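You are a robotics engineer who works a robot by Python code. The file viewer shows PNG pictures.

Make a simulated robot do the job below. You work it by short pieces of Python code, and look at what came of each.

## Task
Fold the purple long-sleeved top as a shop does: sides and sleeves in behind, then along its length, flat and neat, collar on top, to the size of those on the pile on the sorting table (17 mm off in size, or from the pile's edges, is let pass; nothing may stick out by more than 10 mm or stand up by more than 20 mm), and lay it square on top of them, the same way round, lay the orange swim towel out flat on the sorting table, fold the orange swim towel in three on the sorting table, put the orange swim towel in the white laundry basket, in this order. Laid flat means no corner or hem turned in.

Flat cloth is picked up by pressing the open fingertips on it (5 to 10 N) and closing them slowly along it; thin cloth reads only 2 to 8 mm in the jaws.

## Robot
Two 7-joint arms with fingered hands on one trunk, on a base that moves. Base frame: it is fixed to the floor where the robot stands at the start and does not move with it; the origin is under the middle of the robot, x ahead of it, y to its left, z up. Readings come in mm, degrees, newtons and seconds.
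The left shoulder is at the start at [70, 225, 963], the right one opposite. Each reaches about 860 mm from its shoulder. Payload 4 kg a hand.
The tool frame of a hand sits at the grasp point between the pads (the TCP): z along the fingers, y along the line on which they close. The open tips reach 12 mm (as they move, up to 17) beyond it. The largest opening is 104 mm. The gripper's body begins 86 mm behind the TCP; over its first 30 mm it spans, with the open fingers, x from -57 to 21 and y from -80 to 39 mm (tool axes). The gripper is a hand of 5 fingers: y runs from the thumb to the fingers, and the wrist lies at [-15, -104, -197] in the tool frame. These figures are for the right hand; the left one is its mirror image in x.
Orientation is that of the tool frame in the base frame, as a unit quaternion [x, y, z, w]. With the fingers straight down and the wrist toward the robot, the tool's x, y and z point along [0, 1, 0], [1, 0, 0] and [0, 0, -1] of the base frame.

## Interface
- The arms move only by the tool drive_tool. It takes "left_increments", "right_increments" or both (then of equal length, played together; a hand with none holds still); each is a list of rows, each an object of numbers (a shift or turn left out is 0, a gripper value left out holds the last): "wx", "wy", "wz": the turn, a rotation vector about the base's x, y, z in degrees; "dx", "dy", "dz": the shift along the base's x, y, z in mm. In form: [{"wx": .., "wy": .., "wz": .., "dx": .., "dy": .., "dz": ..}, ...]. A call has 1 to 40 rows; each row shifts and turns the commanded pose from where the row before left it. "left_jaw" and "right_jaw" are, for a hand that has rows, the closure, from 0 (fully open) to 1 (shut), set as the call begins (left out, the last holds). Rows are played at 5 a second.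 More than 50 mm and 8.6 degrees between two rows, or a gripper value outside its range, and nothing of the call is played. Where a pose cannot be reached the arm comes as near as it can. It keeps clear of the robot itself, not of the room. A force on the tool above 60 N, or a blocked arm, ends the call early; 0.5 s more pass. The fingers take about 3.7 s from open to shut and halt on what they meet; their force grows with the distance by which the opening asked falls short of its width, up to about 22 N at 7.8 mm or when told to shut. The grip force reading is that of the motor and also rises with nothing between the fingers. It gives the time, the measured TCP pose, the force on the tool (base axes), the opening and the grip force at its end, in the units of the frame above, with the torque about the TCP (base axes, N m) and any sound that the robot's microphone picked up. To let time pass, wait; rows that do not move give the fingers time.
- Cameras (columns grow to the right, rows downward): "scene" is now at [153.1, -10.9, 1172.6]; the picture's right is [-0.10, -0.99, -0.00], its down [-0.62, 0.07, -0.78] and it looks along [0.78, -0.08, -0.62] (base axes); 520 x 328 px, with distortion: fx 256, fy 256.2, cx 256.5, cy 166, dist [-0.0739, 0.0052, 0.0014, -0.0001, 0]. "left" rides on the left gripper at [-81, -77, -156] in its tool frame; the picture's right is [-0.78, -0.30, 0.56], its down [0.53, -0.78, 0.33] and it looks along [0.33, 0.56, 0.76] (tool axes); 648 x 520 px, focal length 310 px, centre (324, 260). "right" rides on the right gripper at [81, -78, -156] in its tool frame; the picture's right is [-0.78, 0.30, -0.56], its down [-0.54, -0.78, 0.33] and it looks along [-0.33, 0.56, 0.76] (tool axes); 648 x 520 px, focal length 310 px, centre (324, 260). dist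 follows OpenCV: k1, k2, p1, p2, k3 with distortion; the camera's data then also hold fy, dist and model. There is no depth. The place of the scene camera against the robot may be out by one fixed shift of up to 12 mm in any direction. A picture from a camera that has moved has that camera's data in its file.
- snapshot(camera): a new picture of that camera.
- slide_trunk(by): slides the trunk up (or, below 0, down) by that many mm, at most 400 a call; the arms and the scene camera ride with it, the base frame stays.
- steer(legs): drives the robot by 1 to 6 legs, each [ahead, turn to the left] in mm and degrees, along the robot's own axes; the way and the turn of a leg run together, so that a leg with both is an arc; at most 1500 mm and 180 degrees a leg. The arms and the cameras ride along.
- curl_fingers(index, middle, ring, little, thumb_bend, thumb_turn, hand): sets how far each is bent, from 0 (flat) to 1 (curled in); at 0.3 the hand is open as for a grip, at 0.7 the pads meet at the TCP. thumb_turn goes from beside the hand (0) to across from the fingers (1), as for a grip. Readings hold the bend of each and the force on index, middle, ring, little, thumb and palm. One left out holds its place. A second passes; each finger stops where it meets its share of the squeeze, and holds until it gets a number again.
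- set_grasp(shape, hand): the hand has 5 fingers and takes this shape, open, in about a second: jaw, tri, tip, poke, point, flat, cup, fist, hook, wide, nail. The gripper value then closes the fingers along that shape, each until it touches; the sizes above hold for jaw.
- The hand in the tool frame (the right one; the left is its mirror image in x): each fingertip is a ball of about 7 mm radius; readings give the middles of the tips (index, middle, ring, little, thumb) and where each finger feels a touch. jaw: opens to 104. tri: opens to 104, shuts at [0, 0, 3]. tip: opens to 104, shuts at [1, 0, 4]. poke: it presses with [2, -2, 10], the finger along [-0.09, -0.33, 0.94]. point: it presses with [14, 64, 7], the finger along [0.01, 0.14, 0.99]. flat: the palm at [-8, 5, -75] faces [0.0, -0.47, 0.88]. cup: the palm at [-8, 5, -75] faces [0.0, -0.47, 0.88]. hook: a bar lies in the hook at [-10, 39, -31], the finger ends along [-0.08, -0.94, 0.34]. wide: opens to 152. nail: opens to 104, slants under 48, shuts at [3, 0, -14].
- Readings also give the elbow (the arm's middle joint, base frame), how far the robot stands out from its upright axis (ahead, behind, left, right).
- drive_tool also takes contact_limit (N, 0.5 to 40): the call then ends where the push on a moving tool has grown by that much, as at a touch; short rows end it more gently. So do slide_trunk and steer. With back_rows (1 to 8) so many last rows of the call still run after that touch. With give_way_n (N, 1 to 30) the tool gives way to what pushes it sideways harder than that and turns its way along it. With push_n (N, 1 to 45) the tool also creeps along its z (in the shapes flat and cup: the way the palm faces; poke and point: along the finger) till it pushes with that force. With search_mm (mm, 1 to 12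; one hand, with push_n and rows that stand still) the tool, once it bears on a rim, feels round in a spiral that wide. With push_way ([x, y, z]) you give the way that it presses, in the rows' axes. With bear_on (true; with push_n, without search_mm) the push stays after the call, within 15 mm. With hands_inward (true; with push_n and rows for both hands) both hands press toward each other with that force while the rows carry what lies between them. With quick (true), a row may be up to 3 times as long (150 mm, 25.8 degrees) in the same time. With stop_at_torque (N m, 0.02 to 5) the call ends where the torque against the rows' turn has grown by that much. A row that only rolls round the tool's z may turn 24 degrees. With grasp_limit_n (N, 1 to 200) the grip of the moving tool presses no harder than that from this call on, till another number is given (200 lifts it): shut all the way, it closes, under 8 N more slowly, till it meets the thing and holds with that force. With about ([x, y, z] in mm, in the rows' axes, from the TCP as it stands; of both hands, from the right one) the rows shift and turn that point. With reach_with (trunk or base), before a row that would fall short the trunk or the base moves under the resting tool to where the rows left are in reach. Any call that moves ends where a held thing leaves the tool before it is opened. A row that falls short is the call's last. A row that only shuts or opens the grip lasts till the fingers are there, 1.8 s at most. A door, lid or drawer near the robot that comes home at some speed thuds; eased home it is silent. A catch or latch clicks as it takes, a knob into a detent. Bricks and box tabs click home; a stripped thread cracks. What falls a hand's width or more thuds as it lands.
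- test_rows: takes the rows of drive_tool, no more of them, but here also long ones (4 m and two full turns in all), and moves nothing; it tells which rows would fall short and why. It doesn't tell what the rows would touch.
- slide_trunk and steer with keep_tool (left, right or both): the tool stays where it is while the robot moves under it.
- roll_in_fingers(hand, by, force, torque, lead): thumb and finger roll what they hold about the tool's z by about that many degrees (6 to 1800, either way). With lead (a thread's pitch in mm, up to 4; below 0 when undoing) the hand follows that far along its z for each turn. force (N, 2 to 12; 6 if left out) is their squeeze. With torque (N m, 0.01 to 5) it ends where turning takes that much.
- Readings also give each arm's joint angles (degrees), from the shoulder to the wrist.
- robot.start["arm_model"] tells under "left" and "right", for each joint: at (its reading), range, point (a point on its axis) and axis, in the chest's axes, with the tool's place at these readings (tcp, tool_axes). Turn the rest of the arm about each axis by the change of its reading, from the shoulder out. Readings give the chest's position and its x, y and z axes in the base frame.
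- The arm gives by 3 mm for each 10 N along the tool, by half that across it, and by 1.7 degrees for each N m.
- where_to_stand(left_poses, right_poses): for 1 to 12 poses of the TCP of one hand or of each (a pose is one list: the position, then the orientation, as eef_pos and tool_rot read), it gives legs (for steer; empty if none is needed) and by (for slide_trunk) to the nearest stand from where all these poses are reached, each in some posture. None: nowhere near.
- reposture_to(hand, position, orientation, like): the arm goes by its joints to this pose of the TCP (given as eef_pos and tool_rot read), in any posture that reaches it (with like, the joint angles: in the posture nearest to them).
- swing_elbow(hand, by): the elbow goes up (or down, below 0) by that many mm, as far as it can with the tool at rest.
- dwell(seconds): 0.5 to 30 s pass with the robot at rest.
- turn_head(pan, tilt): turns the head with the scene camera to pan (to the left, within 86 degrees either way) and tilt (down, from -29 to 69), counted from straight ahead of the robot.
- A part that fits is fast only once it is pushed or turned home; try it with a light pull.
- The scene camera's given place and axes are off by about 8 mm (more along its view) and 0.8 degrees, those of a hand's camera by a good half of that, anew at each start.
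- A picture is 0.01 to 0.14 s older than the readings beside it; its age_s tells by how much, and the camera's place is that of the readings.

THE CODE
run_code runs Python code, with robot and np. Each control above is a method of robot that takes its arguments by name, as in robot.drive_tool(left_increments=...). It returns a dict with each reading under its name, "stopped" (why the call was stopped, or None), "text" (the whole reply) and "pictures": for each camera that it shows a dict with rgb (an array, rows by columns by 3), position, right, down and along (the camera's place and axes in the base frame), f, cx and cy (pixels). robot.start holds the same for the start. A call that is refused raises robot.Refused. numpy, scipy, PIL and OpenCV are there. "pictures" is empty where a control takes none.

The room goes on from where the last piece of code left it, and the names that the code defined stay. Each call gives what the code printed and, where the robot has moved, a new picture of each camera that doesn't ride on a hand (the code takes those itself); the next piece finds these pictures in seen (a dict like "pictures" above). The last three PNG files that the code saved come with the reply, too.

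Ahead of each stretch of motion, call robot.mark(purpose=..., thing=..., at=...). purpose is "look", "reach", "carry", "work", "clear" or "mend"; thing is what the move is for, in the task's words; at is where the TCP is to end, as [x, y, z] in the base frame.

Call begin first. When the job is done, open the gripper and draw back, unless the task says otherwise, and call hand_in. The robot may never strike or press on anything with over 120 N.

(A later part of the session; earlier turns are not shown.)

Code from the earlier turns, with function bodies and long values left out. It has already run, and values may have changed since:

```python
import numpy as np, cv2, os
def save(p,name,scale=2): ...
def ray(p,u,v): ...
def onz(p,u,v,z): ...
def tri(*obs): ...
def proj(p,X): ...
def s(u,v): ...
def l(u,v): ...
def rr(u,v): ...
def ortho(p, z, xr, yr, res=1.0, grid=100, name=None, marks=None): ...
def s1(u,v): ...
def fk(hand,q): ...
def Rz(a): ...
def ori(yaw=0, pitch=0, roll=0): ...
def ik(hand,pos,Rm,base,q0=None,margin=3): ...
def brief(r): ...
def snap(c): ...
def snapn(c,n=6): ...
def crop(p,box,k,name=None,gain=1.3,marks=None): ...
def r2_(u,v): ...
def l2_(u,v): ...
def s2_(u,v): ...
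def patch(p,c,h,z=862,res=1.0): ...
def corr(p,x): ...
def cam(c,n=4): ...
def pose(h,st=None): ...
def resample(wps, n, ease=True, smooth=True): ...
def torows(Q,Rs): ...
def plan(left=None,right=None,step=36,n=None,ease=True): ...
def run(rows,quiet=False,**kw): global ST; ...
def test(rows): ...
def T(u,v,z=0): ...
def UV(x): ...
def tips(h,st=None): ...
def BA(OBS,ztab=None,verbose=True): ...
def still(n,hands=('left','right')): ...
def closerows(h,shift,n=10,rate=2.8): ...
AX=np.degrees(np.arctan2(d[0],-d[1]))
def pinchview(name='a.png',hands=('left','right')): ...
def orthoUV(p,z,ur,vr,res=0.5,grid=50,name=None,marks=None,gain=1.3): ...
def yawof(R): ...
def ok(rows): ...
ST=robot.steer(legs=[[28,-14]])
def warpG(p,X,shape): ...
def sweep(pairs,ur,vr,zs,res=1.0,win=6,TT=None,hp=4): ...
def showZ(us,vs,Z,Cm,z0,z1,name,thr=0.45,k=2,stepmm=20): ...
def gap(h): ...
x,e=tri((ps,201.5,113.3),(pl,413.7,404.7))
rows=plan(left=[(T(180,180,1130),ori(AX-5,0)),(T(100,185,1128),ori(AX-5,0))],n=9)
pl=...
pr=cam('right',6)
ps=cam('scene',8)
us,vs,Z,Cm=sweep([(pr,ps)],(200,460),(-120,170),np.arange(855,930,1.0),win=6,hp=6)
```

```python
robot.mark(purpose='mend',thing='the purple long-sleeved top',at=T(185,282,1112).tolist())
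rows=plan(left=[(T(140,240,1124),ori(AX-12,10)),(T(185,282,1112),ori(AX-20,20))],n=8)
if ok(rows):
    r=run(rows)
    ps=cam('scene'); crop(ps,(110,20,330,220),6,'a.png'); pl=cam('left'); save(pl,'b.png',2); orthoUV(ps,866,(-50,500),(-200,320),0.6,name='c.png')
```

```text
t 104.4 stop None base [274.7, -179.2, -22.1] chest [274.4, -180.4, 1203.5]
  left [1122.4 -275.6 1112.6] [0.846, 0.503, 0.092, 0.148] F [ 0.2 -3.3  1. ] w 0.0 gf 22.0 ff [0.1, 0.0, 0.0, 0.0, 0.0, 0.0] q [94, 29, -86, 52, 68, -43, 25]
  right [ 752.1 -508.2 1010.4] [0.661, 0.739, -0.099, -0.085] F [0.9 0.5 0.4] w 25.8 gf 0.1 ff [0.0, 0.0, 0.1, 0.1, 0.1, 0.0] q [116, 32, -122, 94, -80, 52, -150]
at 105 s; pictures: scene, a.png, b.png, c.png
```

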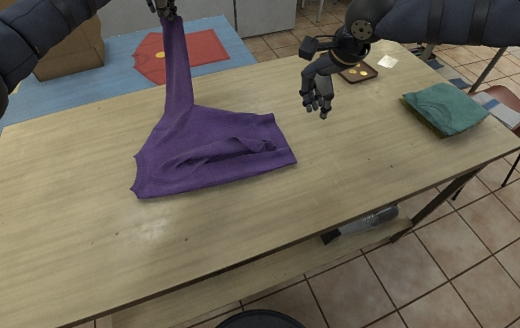

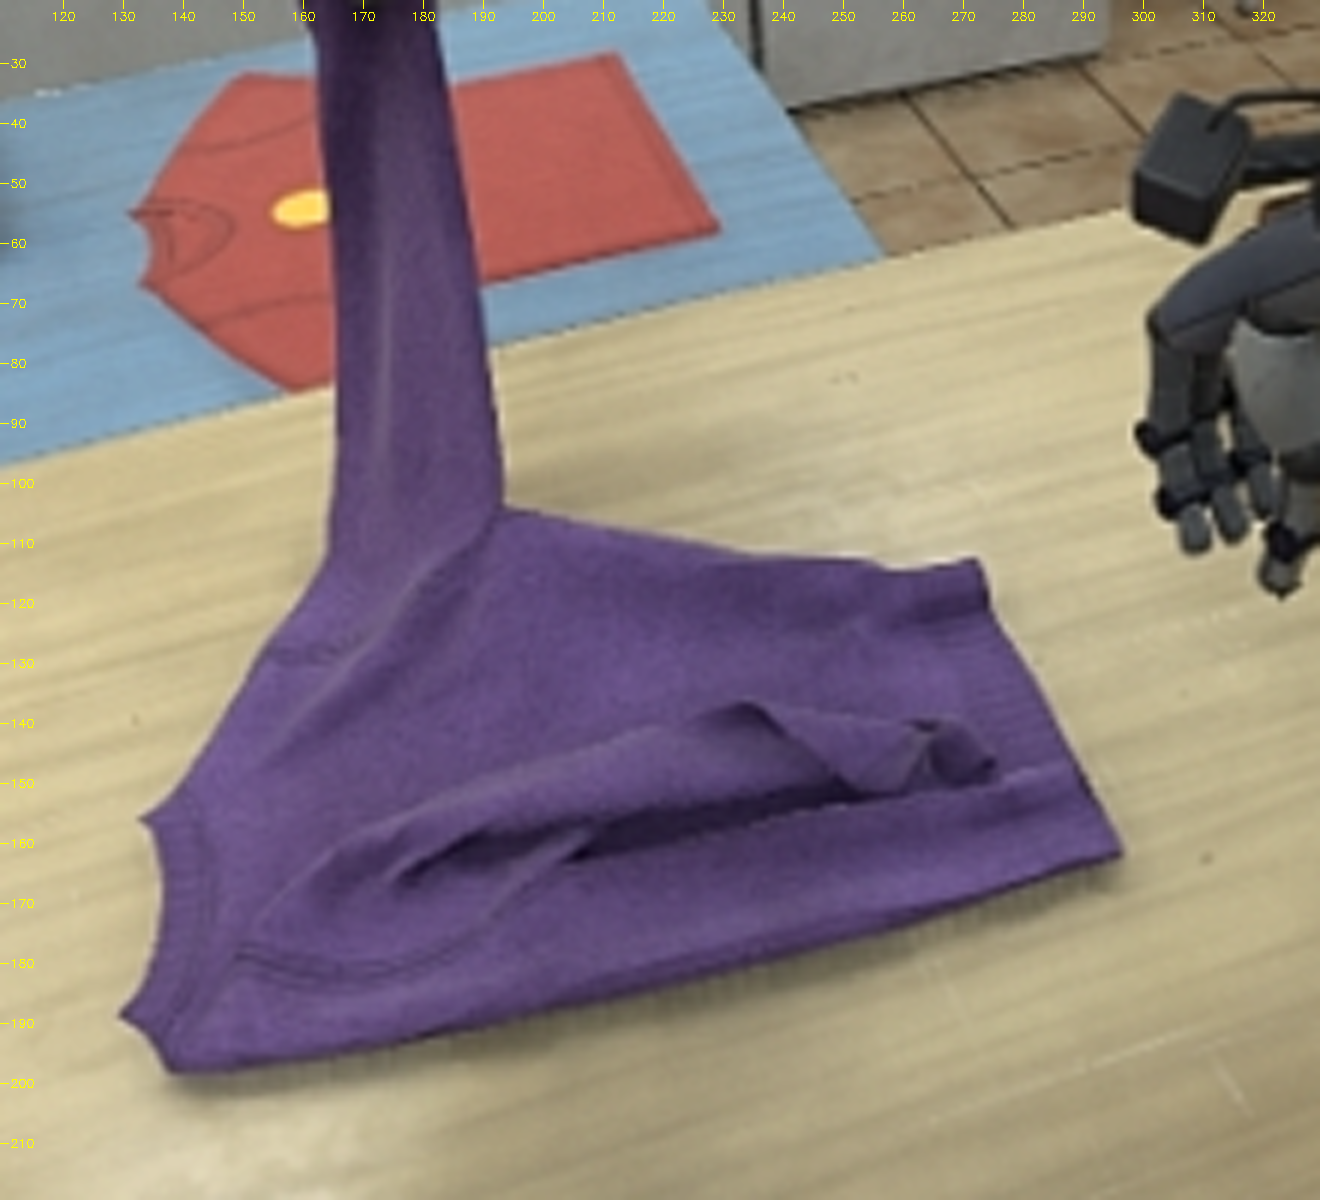

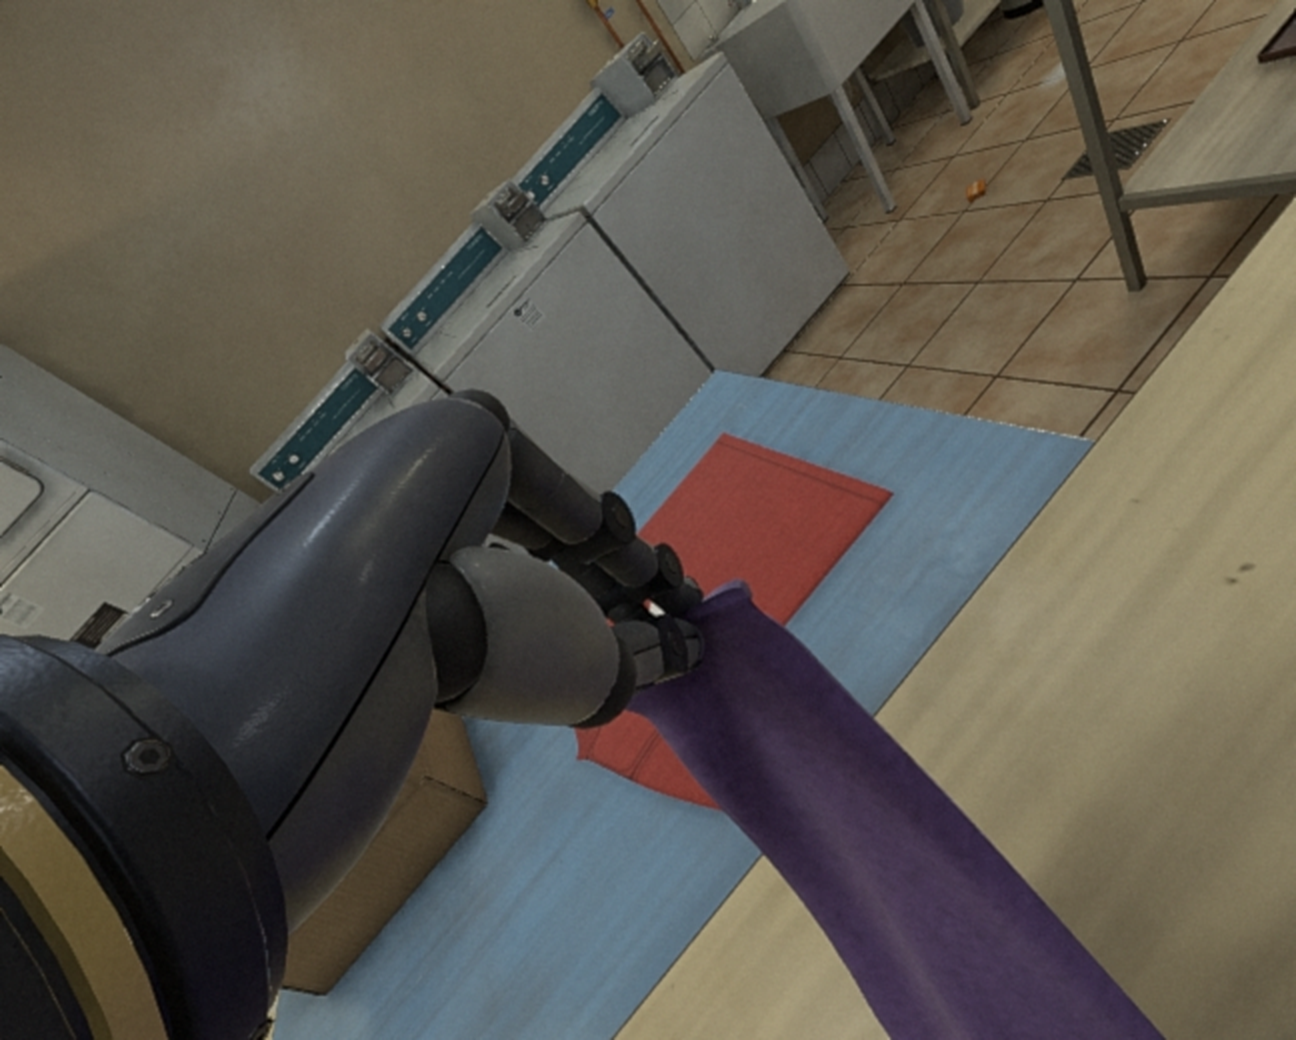

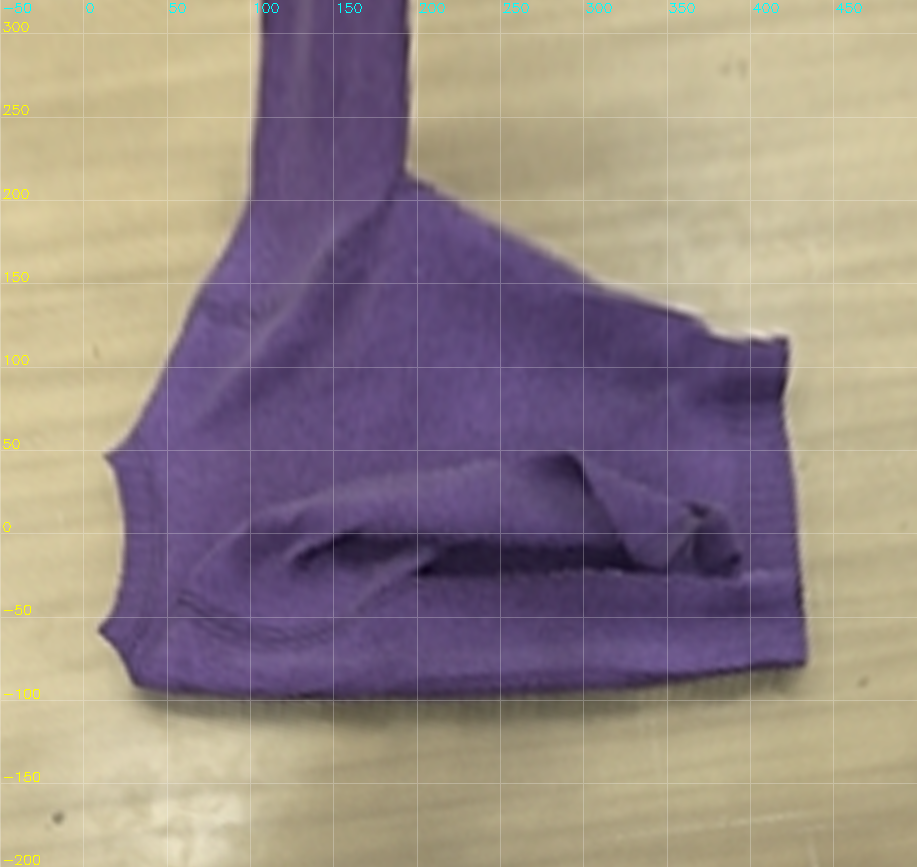

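```python
def basenow():
    c=ST['chest position']; return (c[0],c[1],ST['robot x, y, heading'][2],c[2])
for u in [150,180,210]:
    for z,pt in [(900,35),(920,42)]:
        best=None
        for v in range(280,380,5):
            q,e,a=ik('left',T(u,v,z),ori(AX-18,pt),basenow(),ST['left_joint angles'])
            if e<0.5 and a<.2 and q[3]>14: best=(v,q)
        print(u,z,pt,best)
```

```text
150 900 35 (335, array([ 71.9,  17.8, -93.3,  21.3,  65.7,   1.4,  26. ]))
150 920 42 (345, array([ 69.4,  17.3, -81. ,  19.9,  65.1,   6.8,  15.1]))
180 900 35 (335, array([  73.1,   11.7, -102.9,   14.6,   64.9,    2.6,   36.2]))
180 920 42 (340, array([ 64.8,  13.6, -54.4,  21.7,  54.2,   1.7,   0.3]))
210 900 35 (325, array([ 65.6,  11.1, -57.1,  22.3,  25.2,  -6.7,  31.5]))
210 920 42 (335, array([ 62.5,   8.4, -35.6,  21.5,  34.4,  -0.9,   1. ]))
at 105 s; pictures: none, as the robot has not moved
```

```python
robot.mark(purpose='work',thing='the purple long-sleeved top',at=T(200,-40,1095).tolist())
rows=plan(left=[(T(155,190,1130),ori(AX-12,8)),(T(142,100,1147),ori(AX-8,0)),(T(172,15,1128),ori(AX-10,0)),(T(205,-50,1085),ori(AX-14,0))],step=20)
if ok(rows):
    r=run(rows)
    ps=cam('scene'); crop(ps,(110,20,330,220),6,'a.png'); pl=cam('left'); save(pl,'b.png',2); orthoUV(pl,872,(-50,500),(-120,200),0.5,name='c.png')
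```

```text
t 109.0 stop None base [274.7, -179.2, -22.1] chest [274.3, -180.3, 1203.3]
  left [ 790.9 -246.  1085.1] [0.83, 0.558, -0.001, 0.004] F [-0.9 -0.9  0.7] w 0.0 gf 22.0 ff [0.0, 0.1, 0.0, 0.0, 0.0, 0.0] q [104, 46, -90, 122, 67, -84, 78]
  right [ 752.  -508.2 1010.5] [0.661, 0.739, -0.099, -0.085] F [1.  1.3 0.8] w 25.8 gf 0.0 ff [0.1, 0.0, 0.0, 0.0, 0.0, 0.0] q [116, 32, -122, 94, -80, 52, -150]
at 109 s; pictures: scene, a.png, b.png, c.png
```

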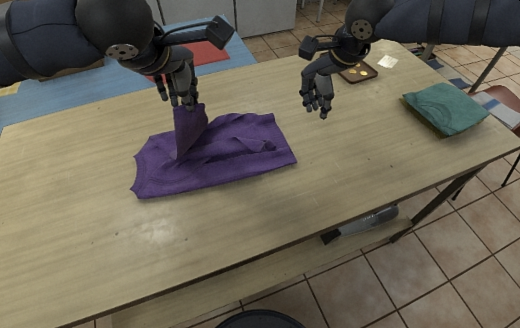

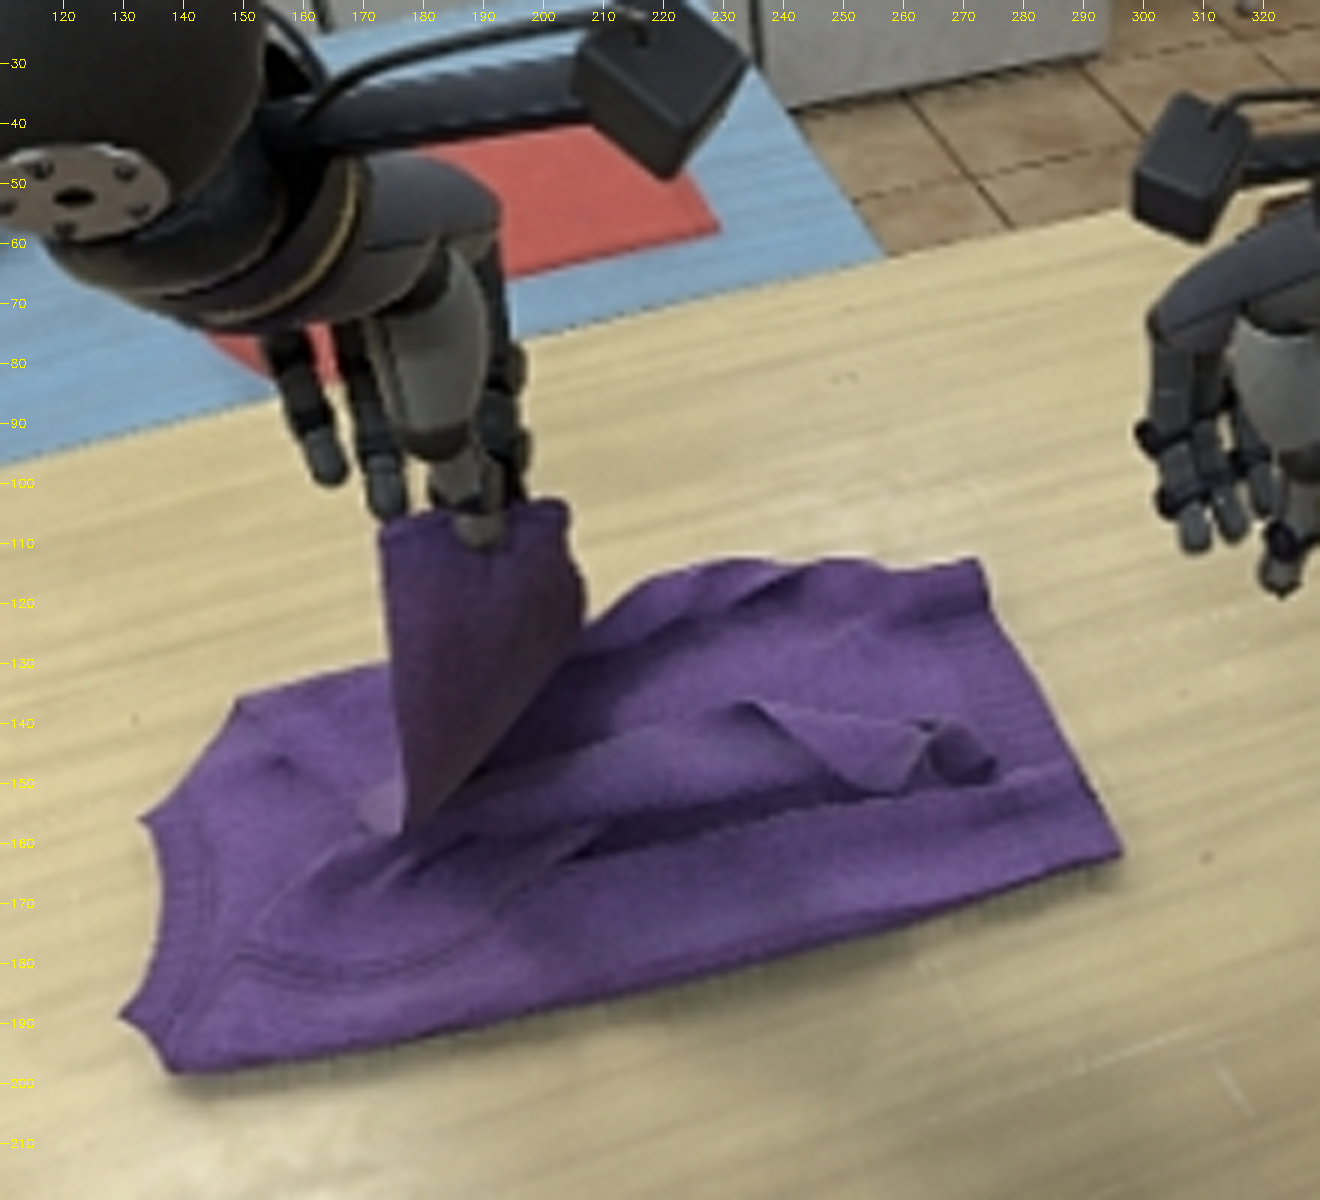

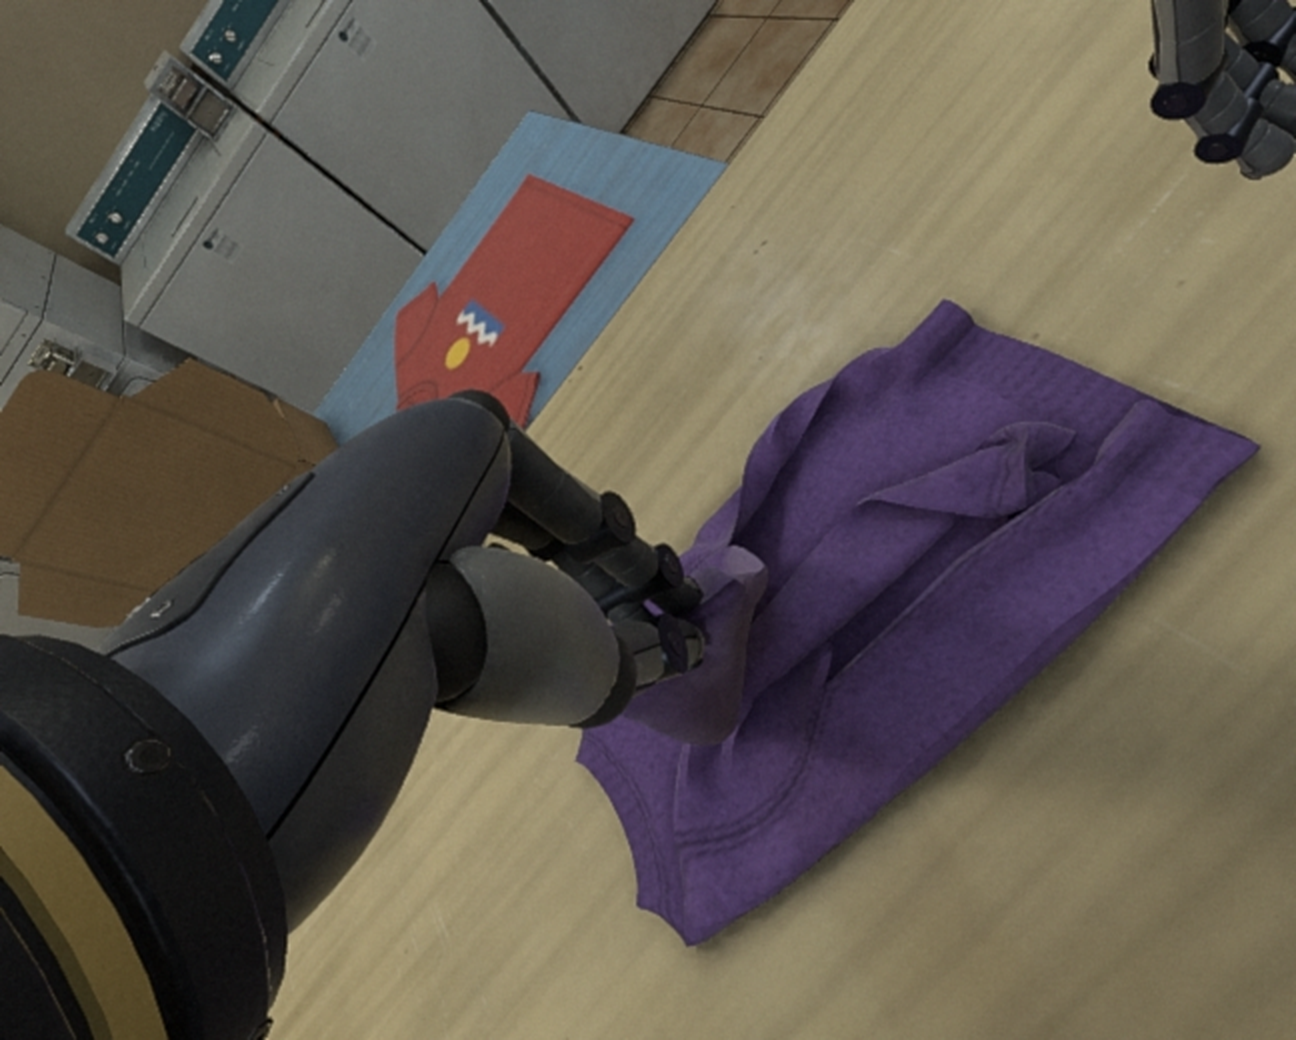

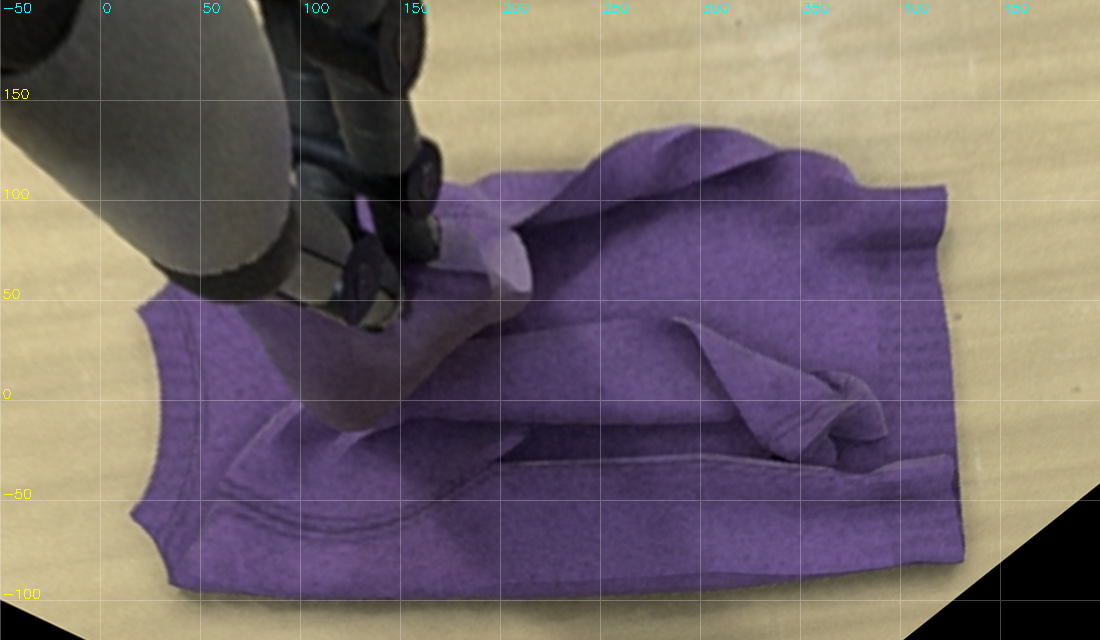

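```python
print(UV(onz(ps,149,136.5,872)),UV(onz(ps,173,130,874)))
robot.mark(purpose='work',thing='the purple long-sleeved top',at=T(240,-128,1020).tolist())
rows=plan(left=[(T(240,-128,1020),ori(AX-16,0))],step=17)
if ok(rows):
    r=run(rows)
    ps=cam('scene'); crop(ps,(110,60,330,260),6,'a.png'); pl=cam('left'); save(pl,'b.png',2); orthoUV(pl,874,(-50,500),(-120,200),0.5,name='c.png')
```

```text
[ 57.8 102.1] [126.3 108.3]
t 111.0 stop None base [274.7, -179.2, -22.1] chest [274.5, -180.5, 1204.0]
  left [ 708.7 -270.  1019.3] [0.841, 0.542, -0.001, -0.003] F [1.1 0.4 1.7] w 0.0 gf 22.3 ff [0.1, 0.1, 0.1, 0.1, 0.0, 0.0] q [98, 37, -96, 133, 58, -88, 95]
  right [ 752.2 -508.3 1010.3] [0.661, 0.739, -0.099, -0.085] F [1.  1.2 0.8] w 25.8 gf 0.0 ff [0.0, 0.0, 0.1, 0.0, 0.1, 0.0] q [116, 32, -122, 94, -80, 52, -150]
at 111 s; pictures: scene, a.png, b.png, c.png
```

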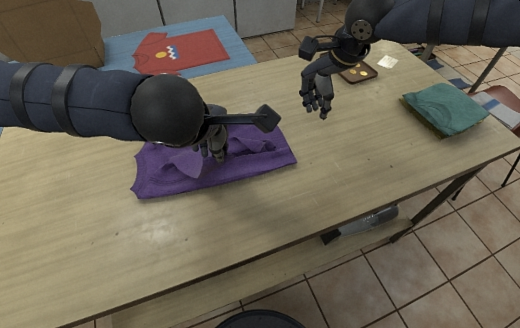

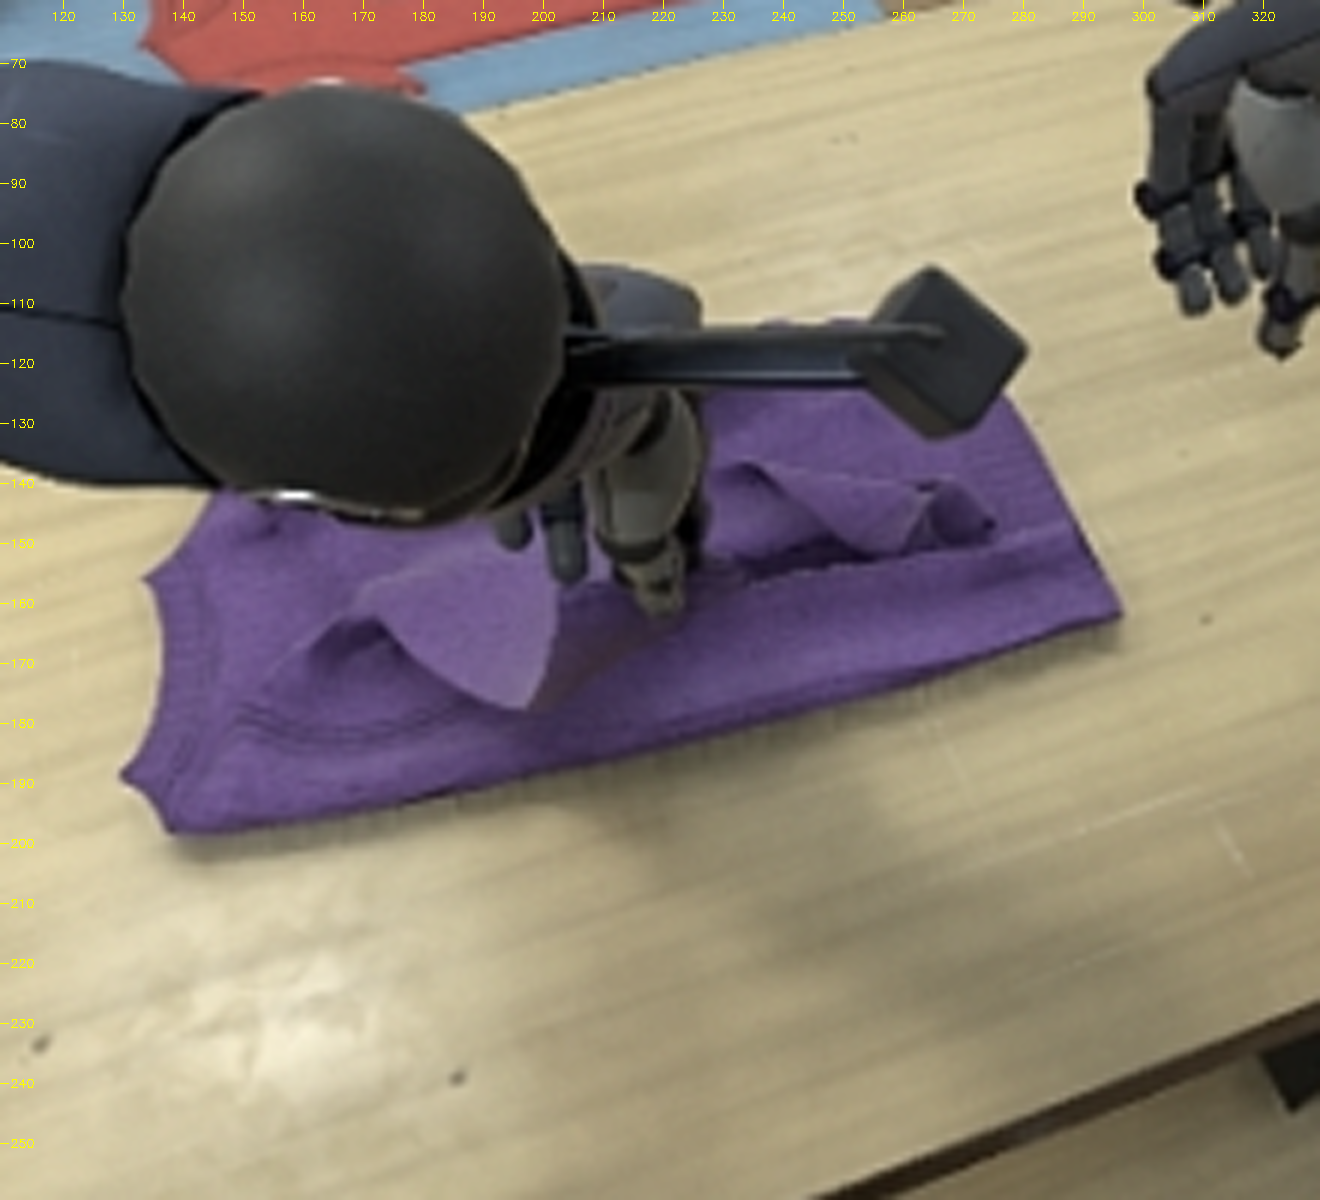

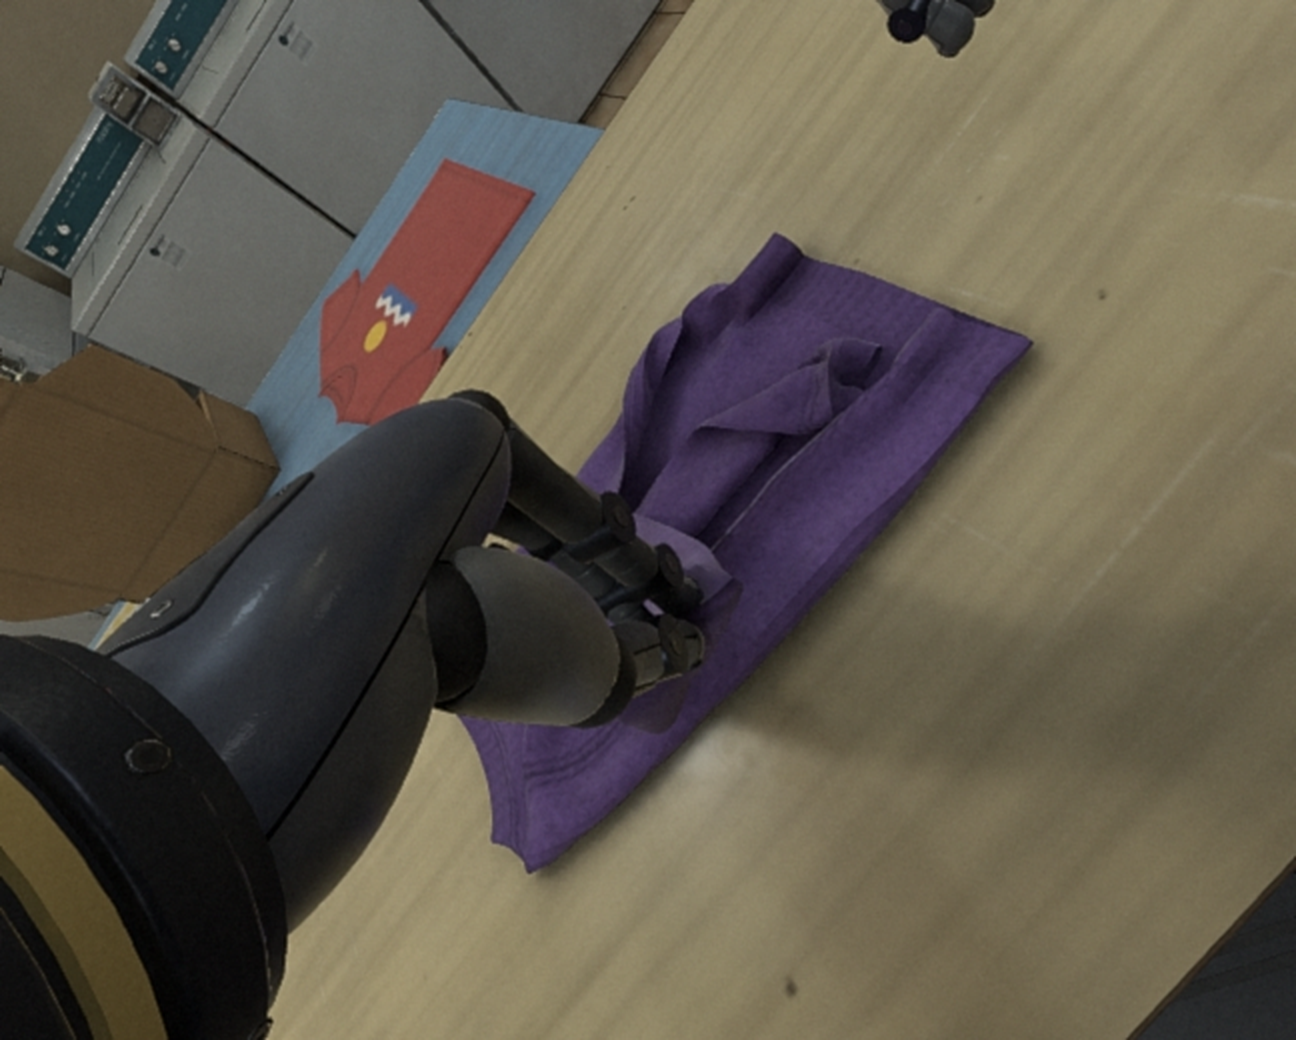

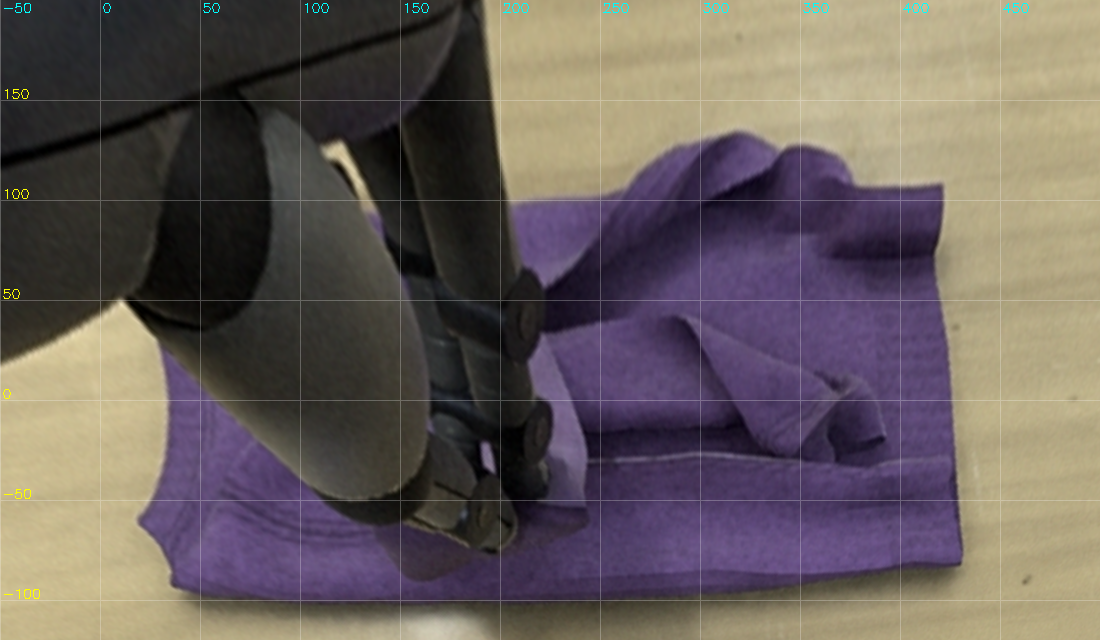

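```python
robot.mark(purpose='work',thing='the purple long-sleeved top',at=T(254,-178,962).tolist())
rows=plan(left=[(T(254,-178,962),ori(AX-18,0))],n=6)
if ok(rows):
    r=run(rows)
    ps=cam('scene'); crop(ps,(110,60,330,260),6,'a.png'); pl=cam('left'); save(pl,'b.png',2); orthoUV(ps,874,(-50,500),(-120,200),0.5,name='c.png')
```

```text
t 112.8 stop None base [274.7, -179.2, -22.1] chest [274.4, -180.3, 1204.0]
  left [ 657.6 -275.1  961.6] [0.851, 0.526, 0.002, 0.001] F [ 0.7 -1.   0. ] w 0.0 gf 22.1 ff [0.0, 0.0, 0.1, 0.1, 0.1, 0.0] q [91, 31, -102, 138, 46, -92, 106]
  right [ 752.1 -508.2 1010.4] [0.661, 0.739, -0.099, -0.085] F [1.  1.4 0.7] w 25.8 gf 0.1 ff [0.0, 0.0, 0.1, 0.1, 0.0, 0.0] q [116, 32, -122, 94, -80, 52, -150]
at 113 s; pictures: scene, a.png, b.png, c.png
```

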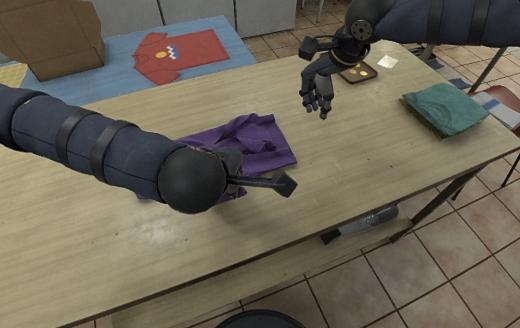

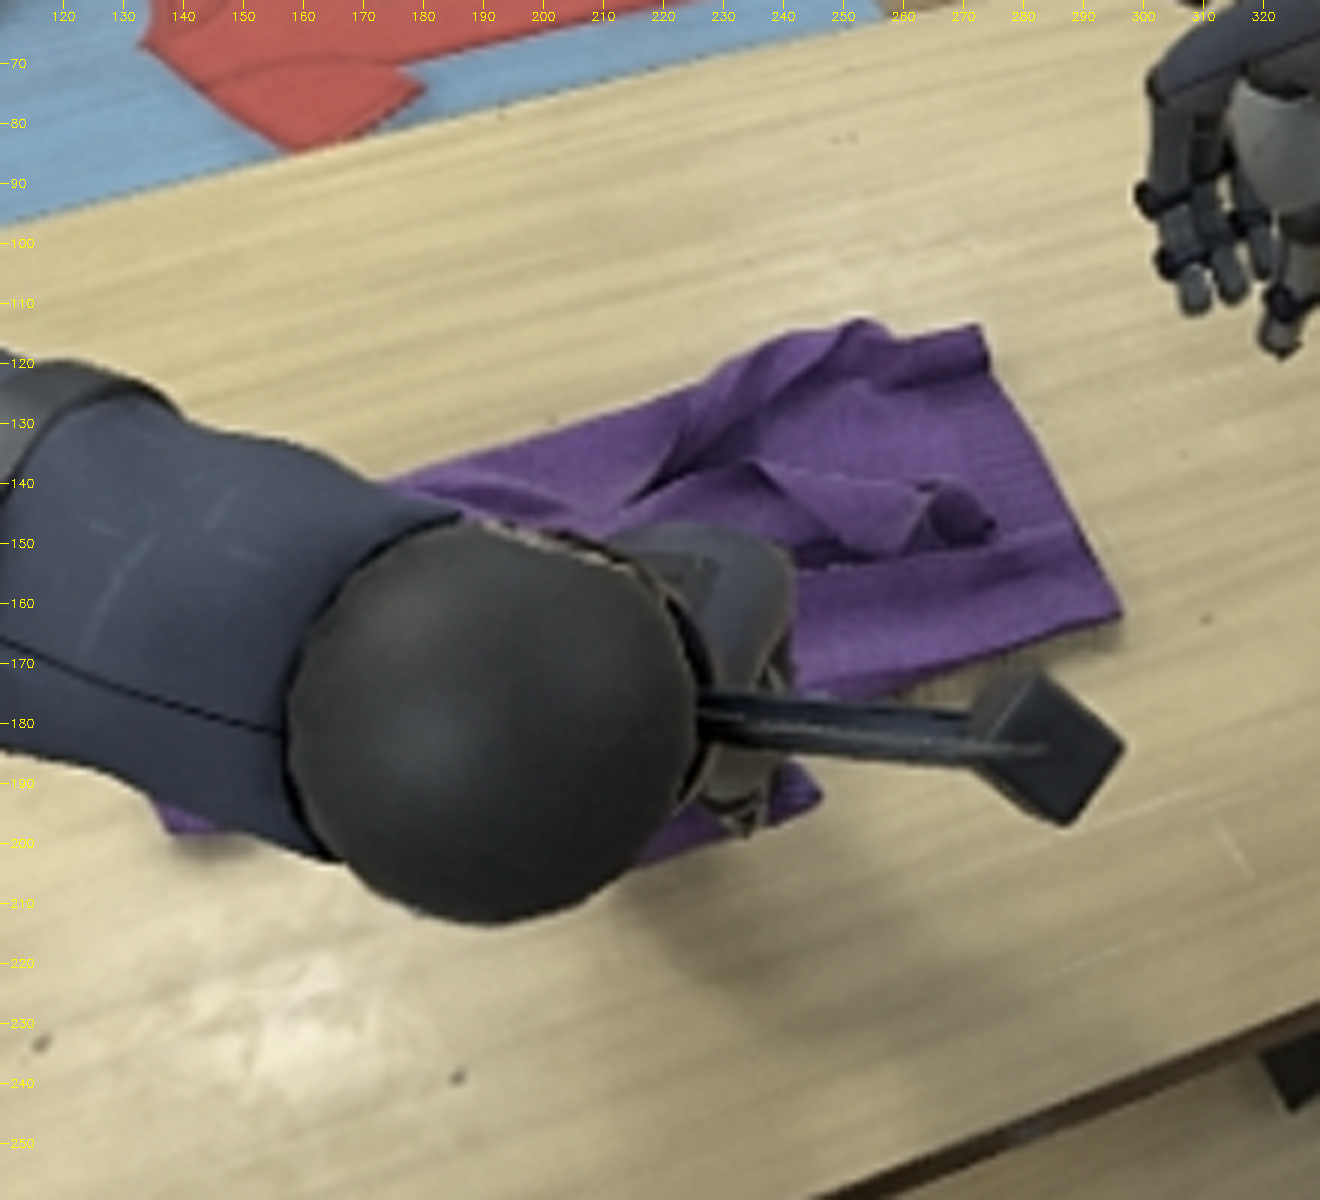

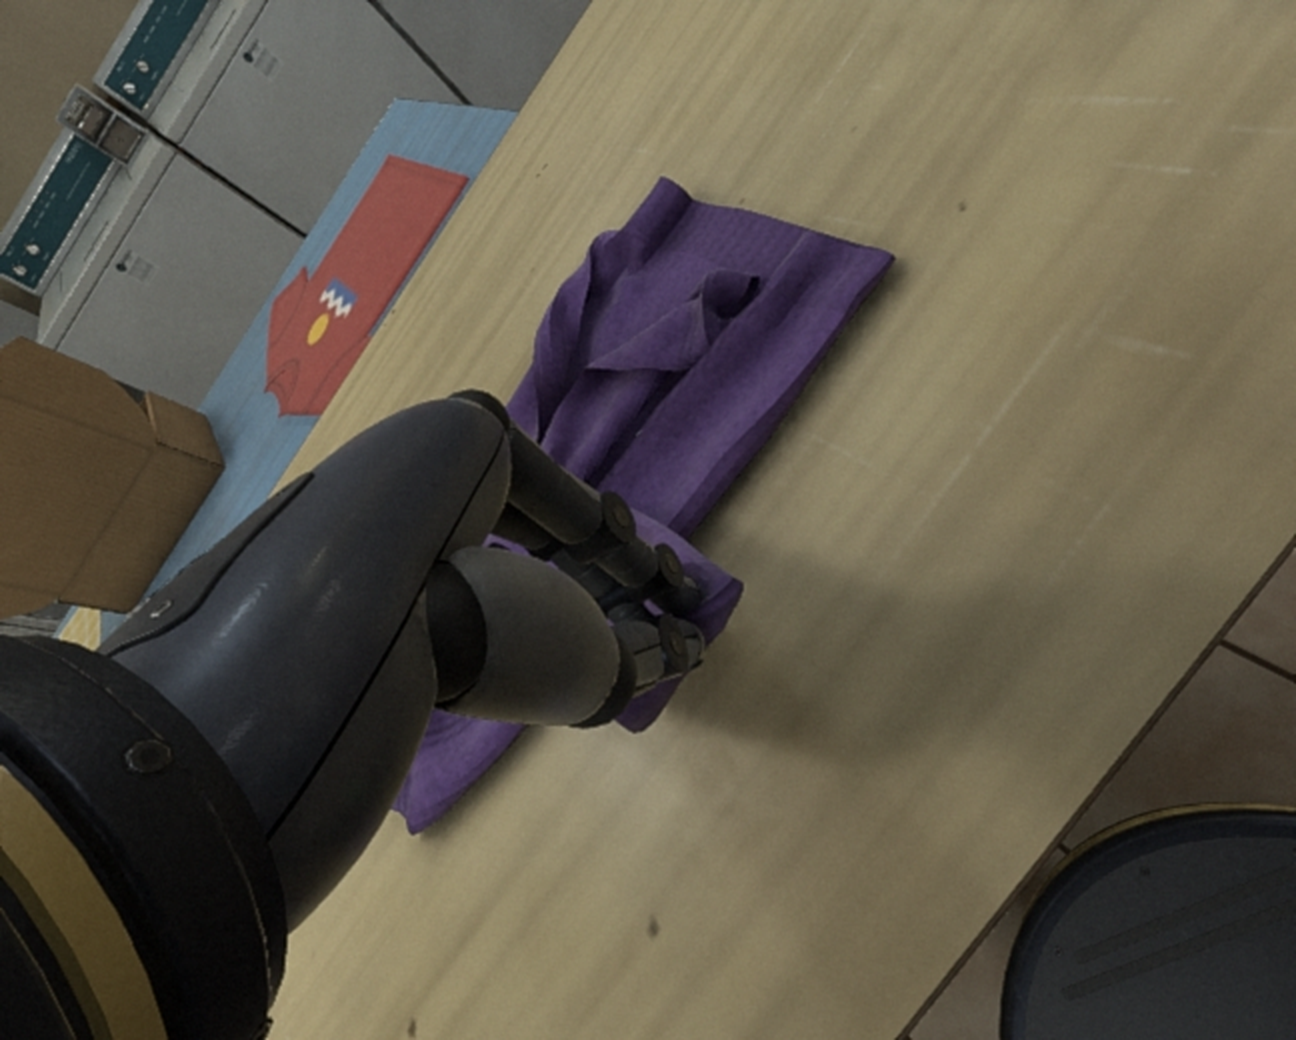

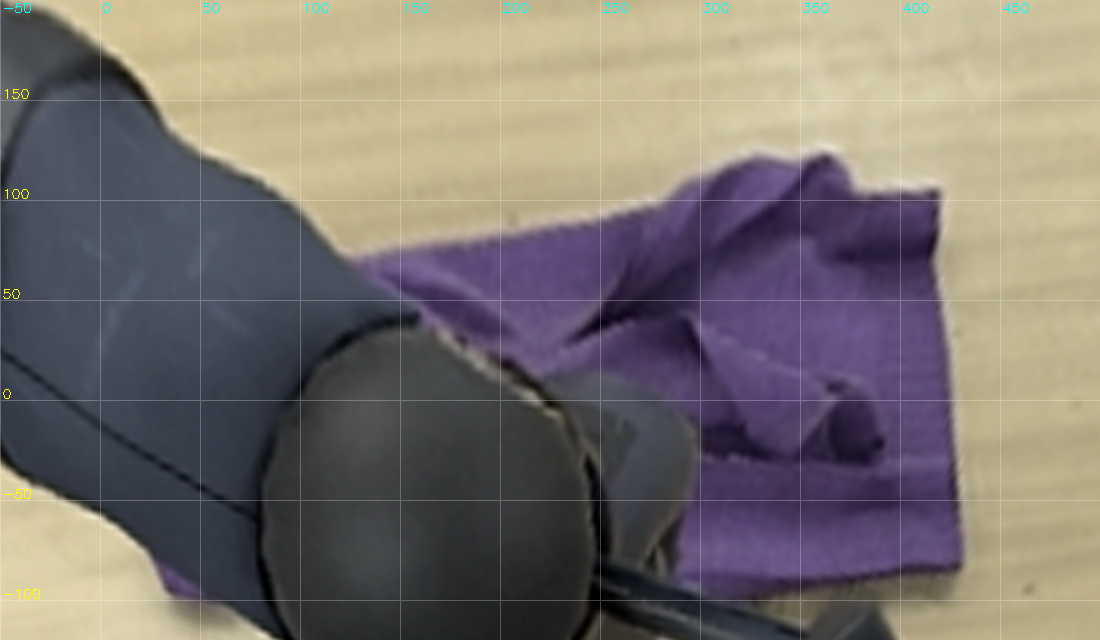

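```python
def camat(h,pos,R):
    s_=1 if h=='right' else -1
    A=np.array([[-0.78,0.30*s_,-0.56*s_],[-0.54*s_,-0.78,0.33],[-0.33*s_,0.56,0.76]])
    return dict(position=np.array(pos)+R@np.array([81*s_,-78,-156]),right=R@A[0],down=R@A[1],along=R@A[2],f=310.,cx=324,cy=260)
print(proj(camat('right',T(410,85,1030),ori(12,0)),[T(30,85,870),T(200,85,870),T(420,100,870),T(30,-100,870)])[0])
robot.mark(purpose='mend',thing='the purple long-sleeved top',at=T(160,195,1125).tolist())
rows=plan(left=[(T(215,-70,1070),ori(AX-14,0)),(T(168,20,1130),ori(AX-10,0)),(T(145,105,1143),ori(AX-8,0)),(T(160,200,1122),ori(AX-12,8))],
          right=[(T(410,85,1030),ori(12,0))],step=26)
if ok(rows):
    r=run(rows)
    ps=cam('scene'); crop(ps,(110,20,330,220),6,'a.png'); pr=cam('right'); save(pr,'b.png',2); orthoUV(ps,866,(-50,500),(-120,250),0.5,name='c.png')
```

```text
[[ -56.8   18.1]
 [  84.1  177.5]
 [ 250.9  343.8]
 [-572.5   34.8]]
t 117.1 stop None base [274.7, -179.2, -22.1] chest [274.7, -180.4, 1203.8]
  left [1046.  -239.  1122.3] [0.819, 0.569, 0.038, 0.055] F [ 0.1 -2.   0.7] w 0.0 gf 22.3 ff [0.0, 0.0, 0.0, 0.0, 0.0, 0.0] q [100, 36, -89, 70, 68, -64, 41]
  right [ 894.8 -469.2 1029.7] [0.628, 0.778, 0.0, -0.004] F [-0.6 -0.4  2.2] w 25.8 gf 0.0 ff [0.1, 0.0, 0.0, 0.0, 0.0, 0.1] q [105, 18, -113, 69, -79, 43, -164]
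at 118 s; pictures: scene, a.png, b.png, c.png
```

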